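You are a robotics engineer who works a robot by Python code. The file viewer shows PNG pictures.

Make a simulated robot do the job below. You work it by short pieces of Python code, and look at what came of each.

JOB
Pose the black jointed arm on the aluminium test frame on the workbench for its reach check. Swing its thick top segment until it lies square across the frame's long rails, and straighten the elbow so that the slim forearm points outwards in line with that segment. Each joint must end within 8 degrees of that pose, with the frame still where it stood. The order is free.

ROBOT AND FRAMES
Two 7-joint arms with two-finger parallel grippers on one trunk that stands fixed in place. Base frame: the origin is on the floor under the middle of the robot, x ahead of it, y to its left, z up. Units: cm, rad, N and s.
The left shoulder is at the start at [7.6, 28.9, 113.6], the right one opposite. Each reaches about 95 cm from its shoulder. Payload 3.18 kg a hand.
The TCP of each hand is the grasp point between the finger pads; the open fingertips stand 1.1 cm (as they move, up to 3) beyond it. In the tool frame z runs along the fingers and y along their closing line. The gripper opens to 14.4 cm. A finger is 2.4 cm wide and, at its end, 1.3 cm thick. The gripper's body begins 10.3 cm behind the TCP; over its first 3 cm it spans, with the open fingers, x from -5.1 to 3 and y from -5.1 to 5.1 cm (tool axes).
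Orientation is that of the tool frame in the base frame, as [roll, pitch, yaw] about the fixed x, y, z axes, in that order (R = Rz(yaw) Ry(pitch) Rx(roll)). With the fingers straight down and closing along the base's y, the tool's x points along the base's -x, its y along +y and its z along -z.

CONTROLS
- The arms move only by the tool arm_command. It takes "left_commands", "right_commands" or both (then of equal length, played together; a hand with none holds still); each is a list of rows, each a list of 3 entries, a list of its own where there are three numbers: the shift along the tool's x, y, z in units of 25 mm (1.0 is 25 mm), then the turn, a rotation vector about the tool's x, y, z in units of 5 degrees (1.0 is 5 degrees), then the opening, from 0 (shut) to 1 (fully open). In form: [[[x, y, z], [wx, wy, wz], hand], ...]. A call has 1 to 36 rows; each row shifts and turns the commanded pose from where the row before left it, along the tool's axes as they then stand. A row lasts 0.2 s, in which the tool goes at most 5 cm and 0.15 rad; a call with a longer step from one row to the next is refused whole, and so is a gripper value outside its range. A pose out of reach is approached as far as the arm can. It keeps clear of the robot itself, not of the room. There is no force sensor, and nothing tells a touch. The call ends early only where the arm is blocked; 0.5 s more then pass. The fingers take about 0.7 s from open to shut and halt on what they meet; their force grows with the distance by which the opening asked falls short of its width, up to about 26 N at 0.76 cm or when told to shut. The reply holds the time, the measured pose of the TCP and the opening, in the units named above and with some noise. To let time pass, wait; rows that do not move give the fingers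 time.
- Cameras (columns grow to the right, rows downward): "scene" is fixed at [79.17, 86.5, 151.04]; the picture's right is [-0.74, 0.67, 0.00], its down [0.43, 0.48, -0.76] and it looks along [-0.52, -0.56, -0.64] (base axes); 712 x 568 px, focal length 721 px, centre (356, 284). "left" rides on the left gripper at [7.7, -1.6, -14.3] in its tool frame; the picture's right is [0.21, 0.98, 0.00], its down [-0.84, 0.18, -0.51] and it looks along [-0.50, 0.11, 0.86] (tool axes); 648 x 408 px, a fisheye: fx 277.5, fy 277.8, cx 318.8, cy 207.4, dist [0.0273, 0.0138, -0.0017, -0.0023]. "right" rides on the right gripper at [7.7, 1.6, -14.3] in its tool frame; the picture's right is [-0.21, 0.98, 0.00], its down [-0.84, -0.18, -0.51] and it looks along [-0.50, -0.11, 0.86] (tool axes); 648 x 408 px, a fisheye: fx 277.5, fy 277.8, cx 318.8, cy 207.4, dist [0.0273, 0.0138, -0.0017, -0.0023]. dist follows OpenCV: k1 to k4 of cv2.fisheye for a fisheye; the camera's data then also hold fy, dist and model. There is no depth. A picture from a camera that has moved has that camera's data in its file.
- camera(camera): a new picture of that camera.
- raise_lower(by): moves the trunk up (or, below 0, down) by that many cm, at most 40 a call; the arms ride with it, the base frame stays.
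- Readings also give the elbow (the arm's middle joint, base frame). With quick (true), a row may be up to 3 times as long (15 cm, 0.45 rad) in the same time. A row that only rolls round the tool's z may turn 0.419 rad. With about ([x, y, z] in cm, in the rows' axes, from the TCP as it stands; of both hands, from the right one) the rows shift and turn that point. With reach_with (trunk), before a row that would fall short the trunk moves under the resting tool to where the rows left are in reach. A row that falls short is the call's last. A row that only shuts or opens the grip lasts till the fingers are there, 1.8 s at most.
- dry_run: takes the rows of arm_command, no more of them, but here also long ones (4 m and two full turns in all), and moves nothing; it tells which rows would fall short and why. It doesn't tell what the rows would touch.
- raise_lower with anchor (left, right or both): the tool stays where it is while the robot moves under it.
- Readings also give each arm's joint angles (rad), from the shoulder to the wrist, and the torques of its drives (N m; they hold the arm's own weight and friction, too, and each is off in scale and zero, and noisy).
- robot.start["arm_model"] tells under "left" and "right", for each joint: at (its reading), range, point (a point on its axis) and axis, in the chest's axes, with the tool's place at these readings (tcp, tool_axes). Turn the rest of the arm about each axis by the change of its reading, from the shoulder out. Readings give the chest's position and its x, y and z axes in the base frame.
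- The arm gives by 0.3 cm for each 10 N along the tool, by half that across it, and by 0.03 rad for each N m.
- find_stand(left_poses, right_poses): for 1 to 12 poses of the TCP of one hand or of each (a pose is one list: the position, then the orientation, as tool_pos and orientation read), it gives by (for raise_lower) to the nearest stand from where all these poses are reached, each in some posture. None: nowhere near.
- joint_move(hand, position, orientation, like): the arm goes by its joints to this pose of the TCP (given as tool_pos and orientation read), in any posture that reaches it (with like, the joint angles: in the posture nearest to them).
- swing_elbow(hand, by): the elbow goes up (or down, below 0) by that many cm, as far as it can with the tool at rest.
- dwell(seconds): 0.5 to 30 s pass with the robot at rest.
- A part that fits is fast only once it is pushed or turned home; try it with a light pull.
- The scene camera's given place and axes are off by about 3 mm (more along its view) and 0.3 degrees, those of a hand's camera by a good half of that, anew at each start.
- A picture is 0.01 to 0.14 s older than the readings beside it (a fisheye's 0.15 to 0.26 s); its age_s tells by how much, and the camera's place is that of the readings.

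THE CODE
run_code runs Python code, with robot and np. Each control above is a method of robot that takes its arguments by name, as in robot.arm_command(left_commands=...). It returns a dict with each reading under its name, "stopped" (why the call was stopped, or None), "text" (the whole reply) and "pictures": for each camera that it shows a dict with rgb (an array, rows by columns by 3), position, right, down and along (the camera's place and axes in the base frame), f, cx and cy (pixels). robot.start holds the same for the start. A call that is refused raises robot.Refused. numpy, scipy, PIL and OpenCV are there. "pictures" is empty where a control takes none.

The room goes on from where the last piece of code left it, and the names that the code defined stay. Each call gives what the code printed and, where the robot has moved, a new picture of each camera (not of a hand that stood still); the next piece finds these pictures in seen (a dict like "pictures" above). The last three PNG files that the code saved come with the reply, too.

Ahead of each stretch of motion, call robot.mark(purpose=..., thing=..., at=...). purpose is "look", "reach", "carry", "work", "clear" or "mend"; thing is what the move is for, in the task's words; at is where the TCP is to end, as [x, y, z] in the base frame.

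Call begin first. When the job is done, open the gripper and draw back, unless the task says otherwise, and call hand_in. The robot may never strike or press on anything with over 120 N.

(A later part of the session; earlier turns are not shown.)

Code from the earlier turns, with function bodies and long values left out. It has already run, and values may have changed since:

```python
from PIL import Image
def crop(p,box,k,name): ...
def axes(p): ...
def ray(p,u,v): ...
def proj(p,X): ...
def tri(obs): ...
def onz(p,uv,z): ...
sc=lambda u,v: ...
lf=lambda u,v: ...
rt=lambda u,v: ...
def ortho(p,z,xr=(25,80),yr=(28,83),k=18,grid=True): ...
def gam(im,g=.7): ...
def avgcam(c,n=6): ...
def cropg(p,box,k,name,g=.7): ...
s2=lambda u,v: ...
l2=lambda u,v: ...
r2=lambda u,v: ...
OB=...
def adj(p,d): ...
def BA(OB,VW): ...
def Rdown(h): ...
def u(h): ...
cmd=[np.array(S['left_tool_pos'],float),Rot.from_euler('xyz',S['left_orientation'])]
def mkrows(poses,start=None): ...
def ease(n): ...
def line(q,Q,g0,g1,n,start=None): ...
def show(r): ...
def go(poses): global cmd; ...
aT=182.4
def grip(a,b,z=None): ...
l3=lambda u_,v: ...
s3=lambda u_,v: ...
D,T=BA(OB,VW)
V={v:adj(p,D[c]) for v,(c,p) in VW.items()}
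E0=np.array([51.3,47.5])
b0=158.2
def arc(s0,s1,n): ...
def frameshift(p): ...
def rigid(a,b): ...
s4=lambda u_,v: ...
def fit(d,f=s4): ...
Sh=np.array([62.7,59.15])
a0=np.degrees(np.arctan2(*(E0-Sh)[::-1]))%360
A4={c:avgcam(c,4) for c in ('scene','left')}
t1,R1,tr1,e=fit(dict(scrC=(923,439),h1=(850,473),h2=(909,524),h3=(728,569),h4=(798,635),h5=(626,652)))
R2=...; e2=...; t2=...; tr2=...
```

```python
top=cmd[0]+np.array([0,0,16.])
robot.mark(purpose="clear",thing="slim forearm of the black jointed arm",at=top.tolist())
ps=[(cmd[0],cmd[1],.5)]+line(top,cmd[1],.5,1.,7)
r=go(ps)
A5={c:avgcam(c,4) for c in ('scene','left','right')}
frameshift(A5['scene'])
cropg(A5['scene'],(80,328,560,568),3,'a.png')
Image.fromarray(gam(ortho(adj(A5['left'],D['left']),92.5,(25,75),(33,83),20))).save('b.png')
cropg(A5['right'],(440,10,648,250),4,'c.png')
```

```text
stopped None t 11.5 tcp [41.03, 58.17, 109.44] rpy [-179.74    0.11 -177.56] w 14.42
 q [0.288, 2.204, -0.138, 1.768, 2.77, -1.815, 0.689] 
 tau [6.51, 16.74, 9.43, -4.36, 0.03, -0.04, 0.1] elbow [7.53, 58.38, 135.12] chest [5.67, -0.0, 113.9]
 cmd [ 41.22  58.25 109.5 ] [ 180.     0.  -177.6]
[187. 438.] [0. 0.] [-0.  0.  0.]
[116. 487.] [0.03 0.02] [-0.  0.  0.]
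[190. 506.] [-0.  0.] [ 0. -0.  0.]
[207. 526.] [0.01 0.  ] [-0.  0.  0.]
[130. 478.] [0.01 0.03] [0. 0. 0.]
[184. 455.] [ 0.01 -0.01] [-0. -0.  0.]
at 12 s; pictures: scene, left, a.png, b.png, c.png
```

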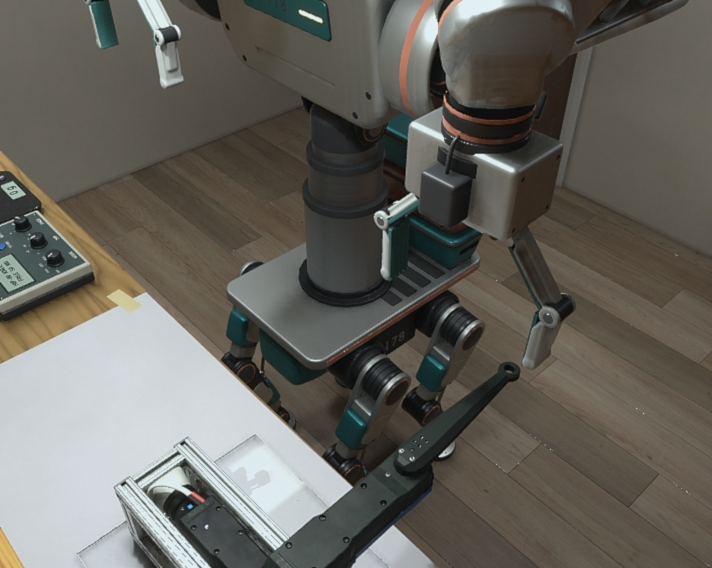

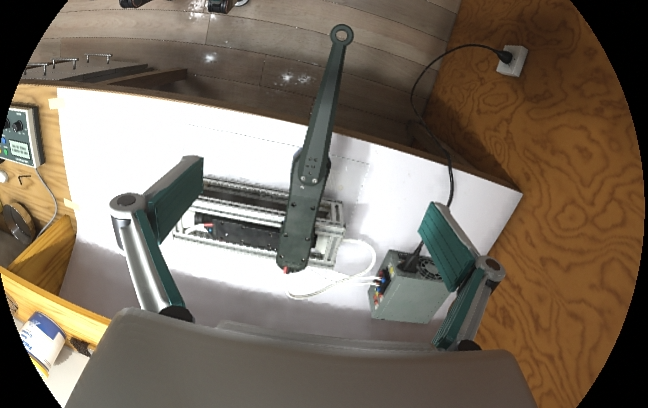

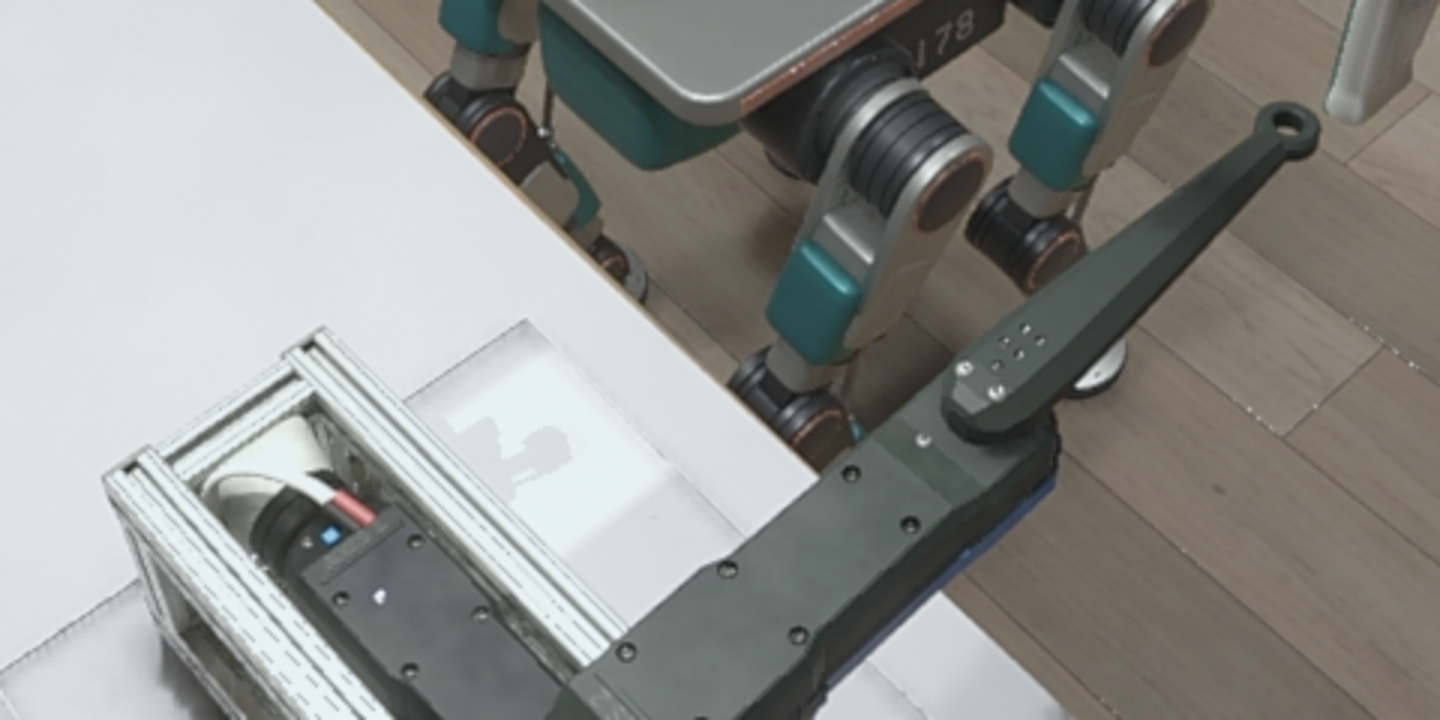

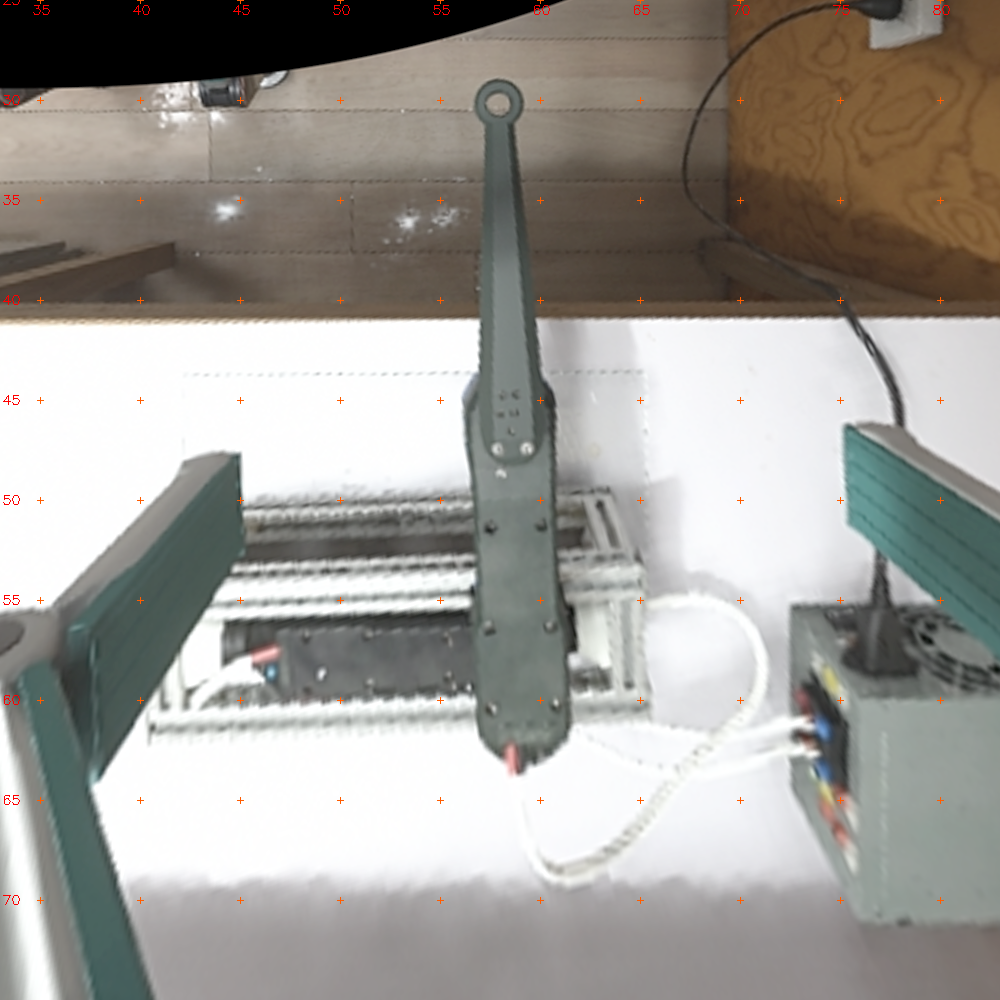

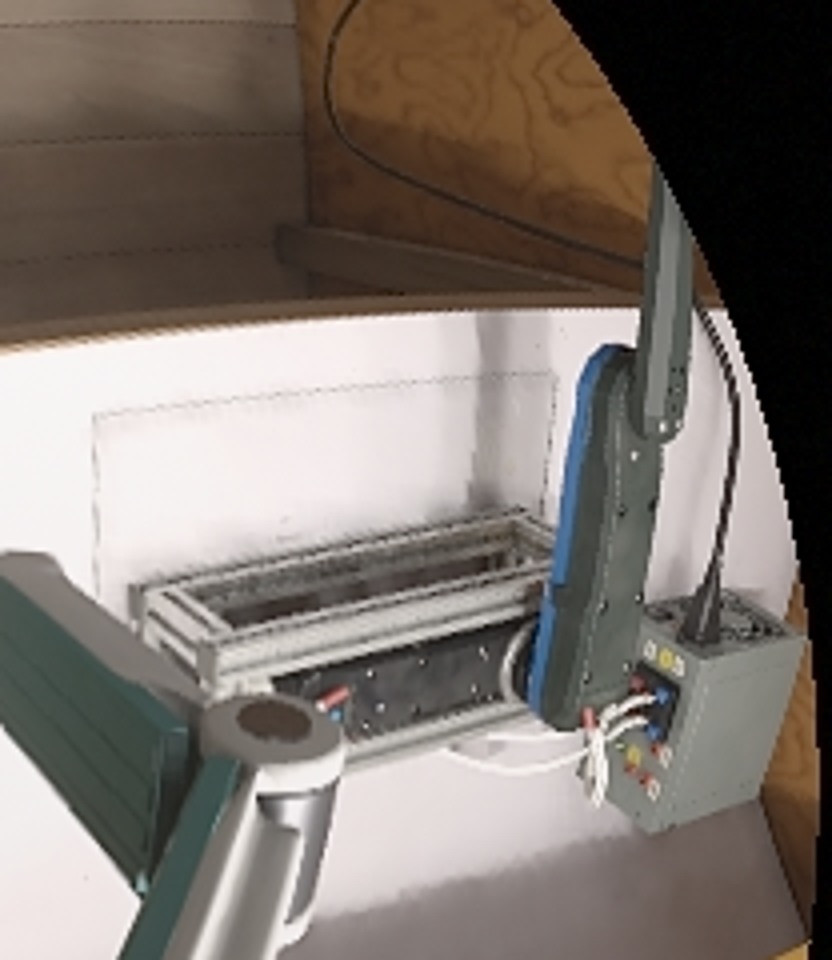

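Request:
hand_in()

```text
Handed in.
```

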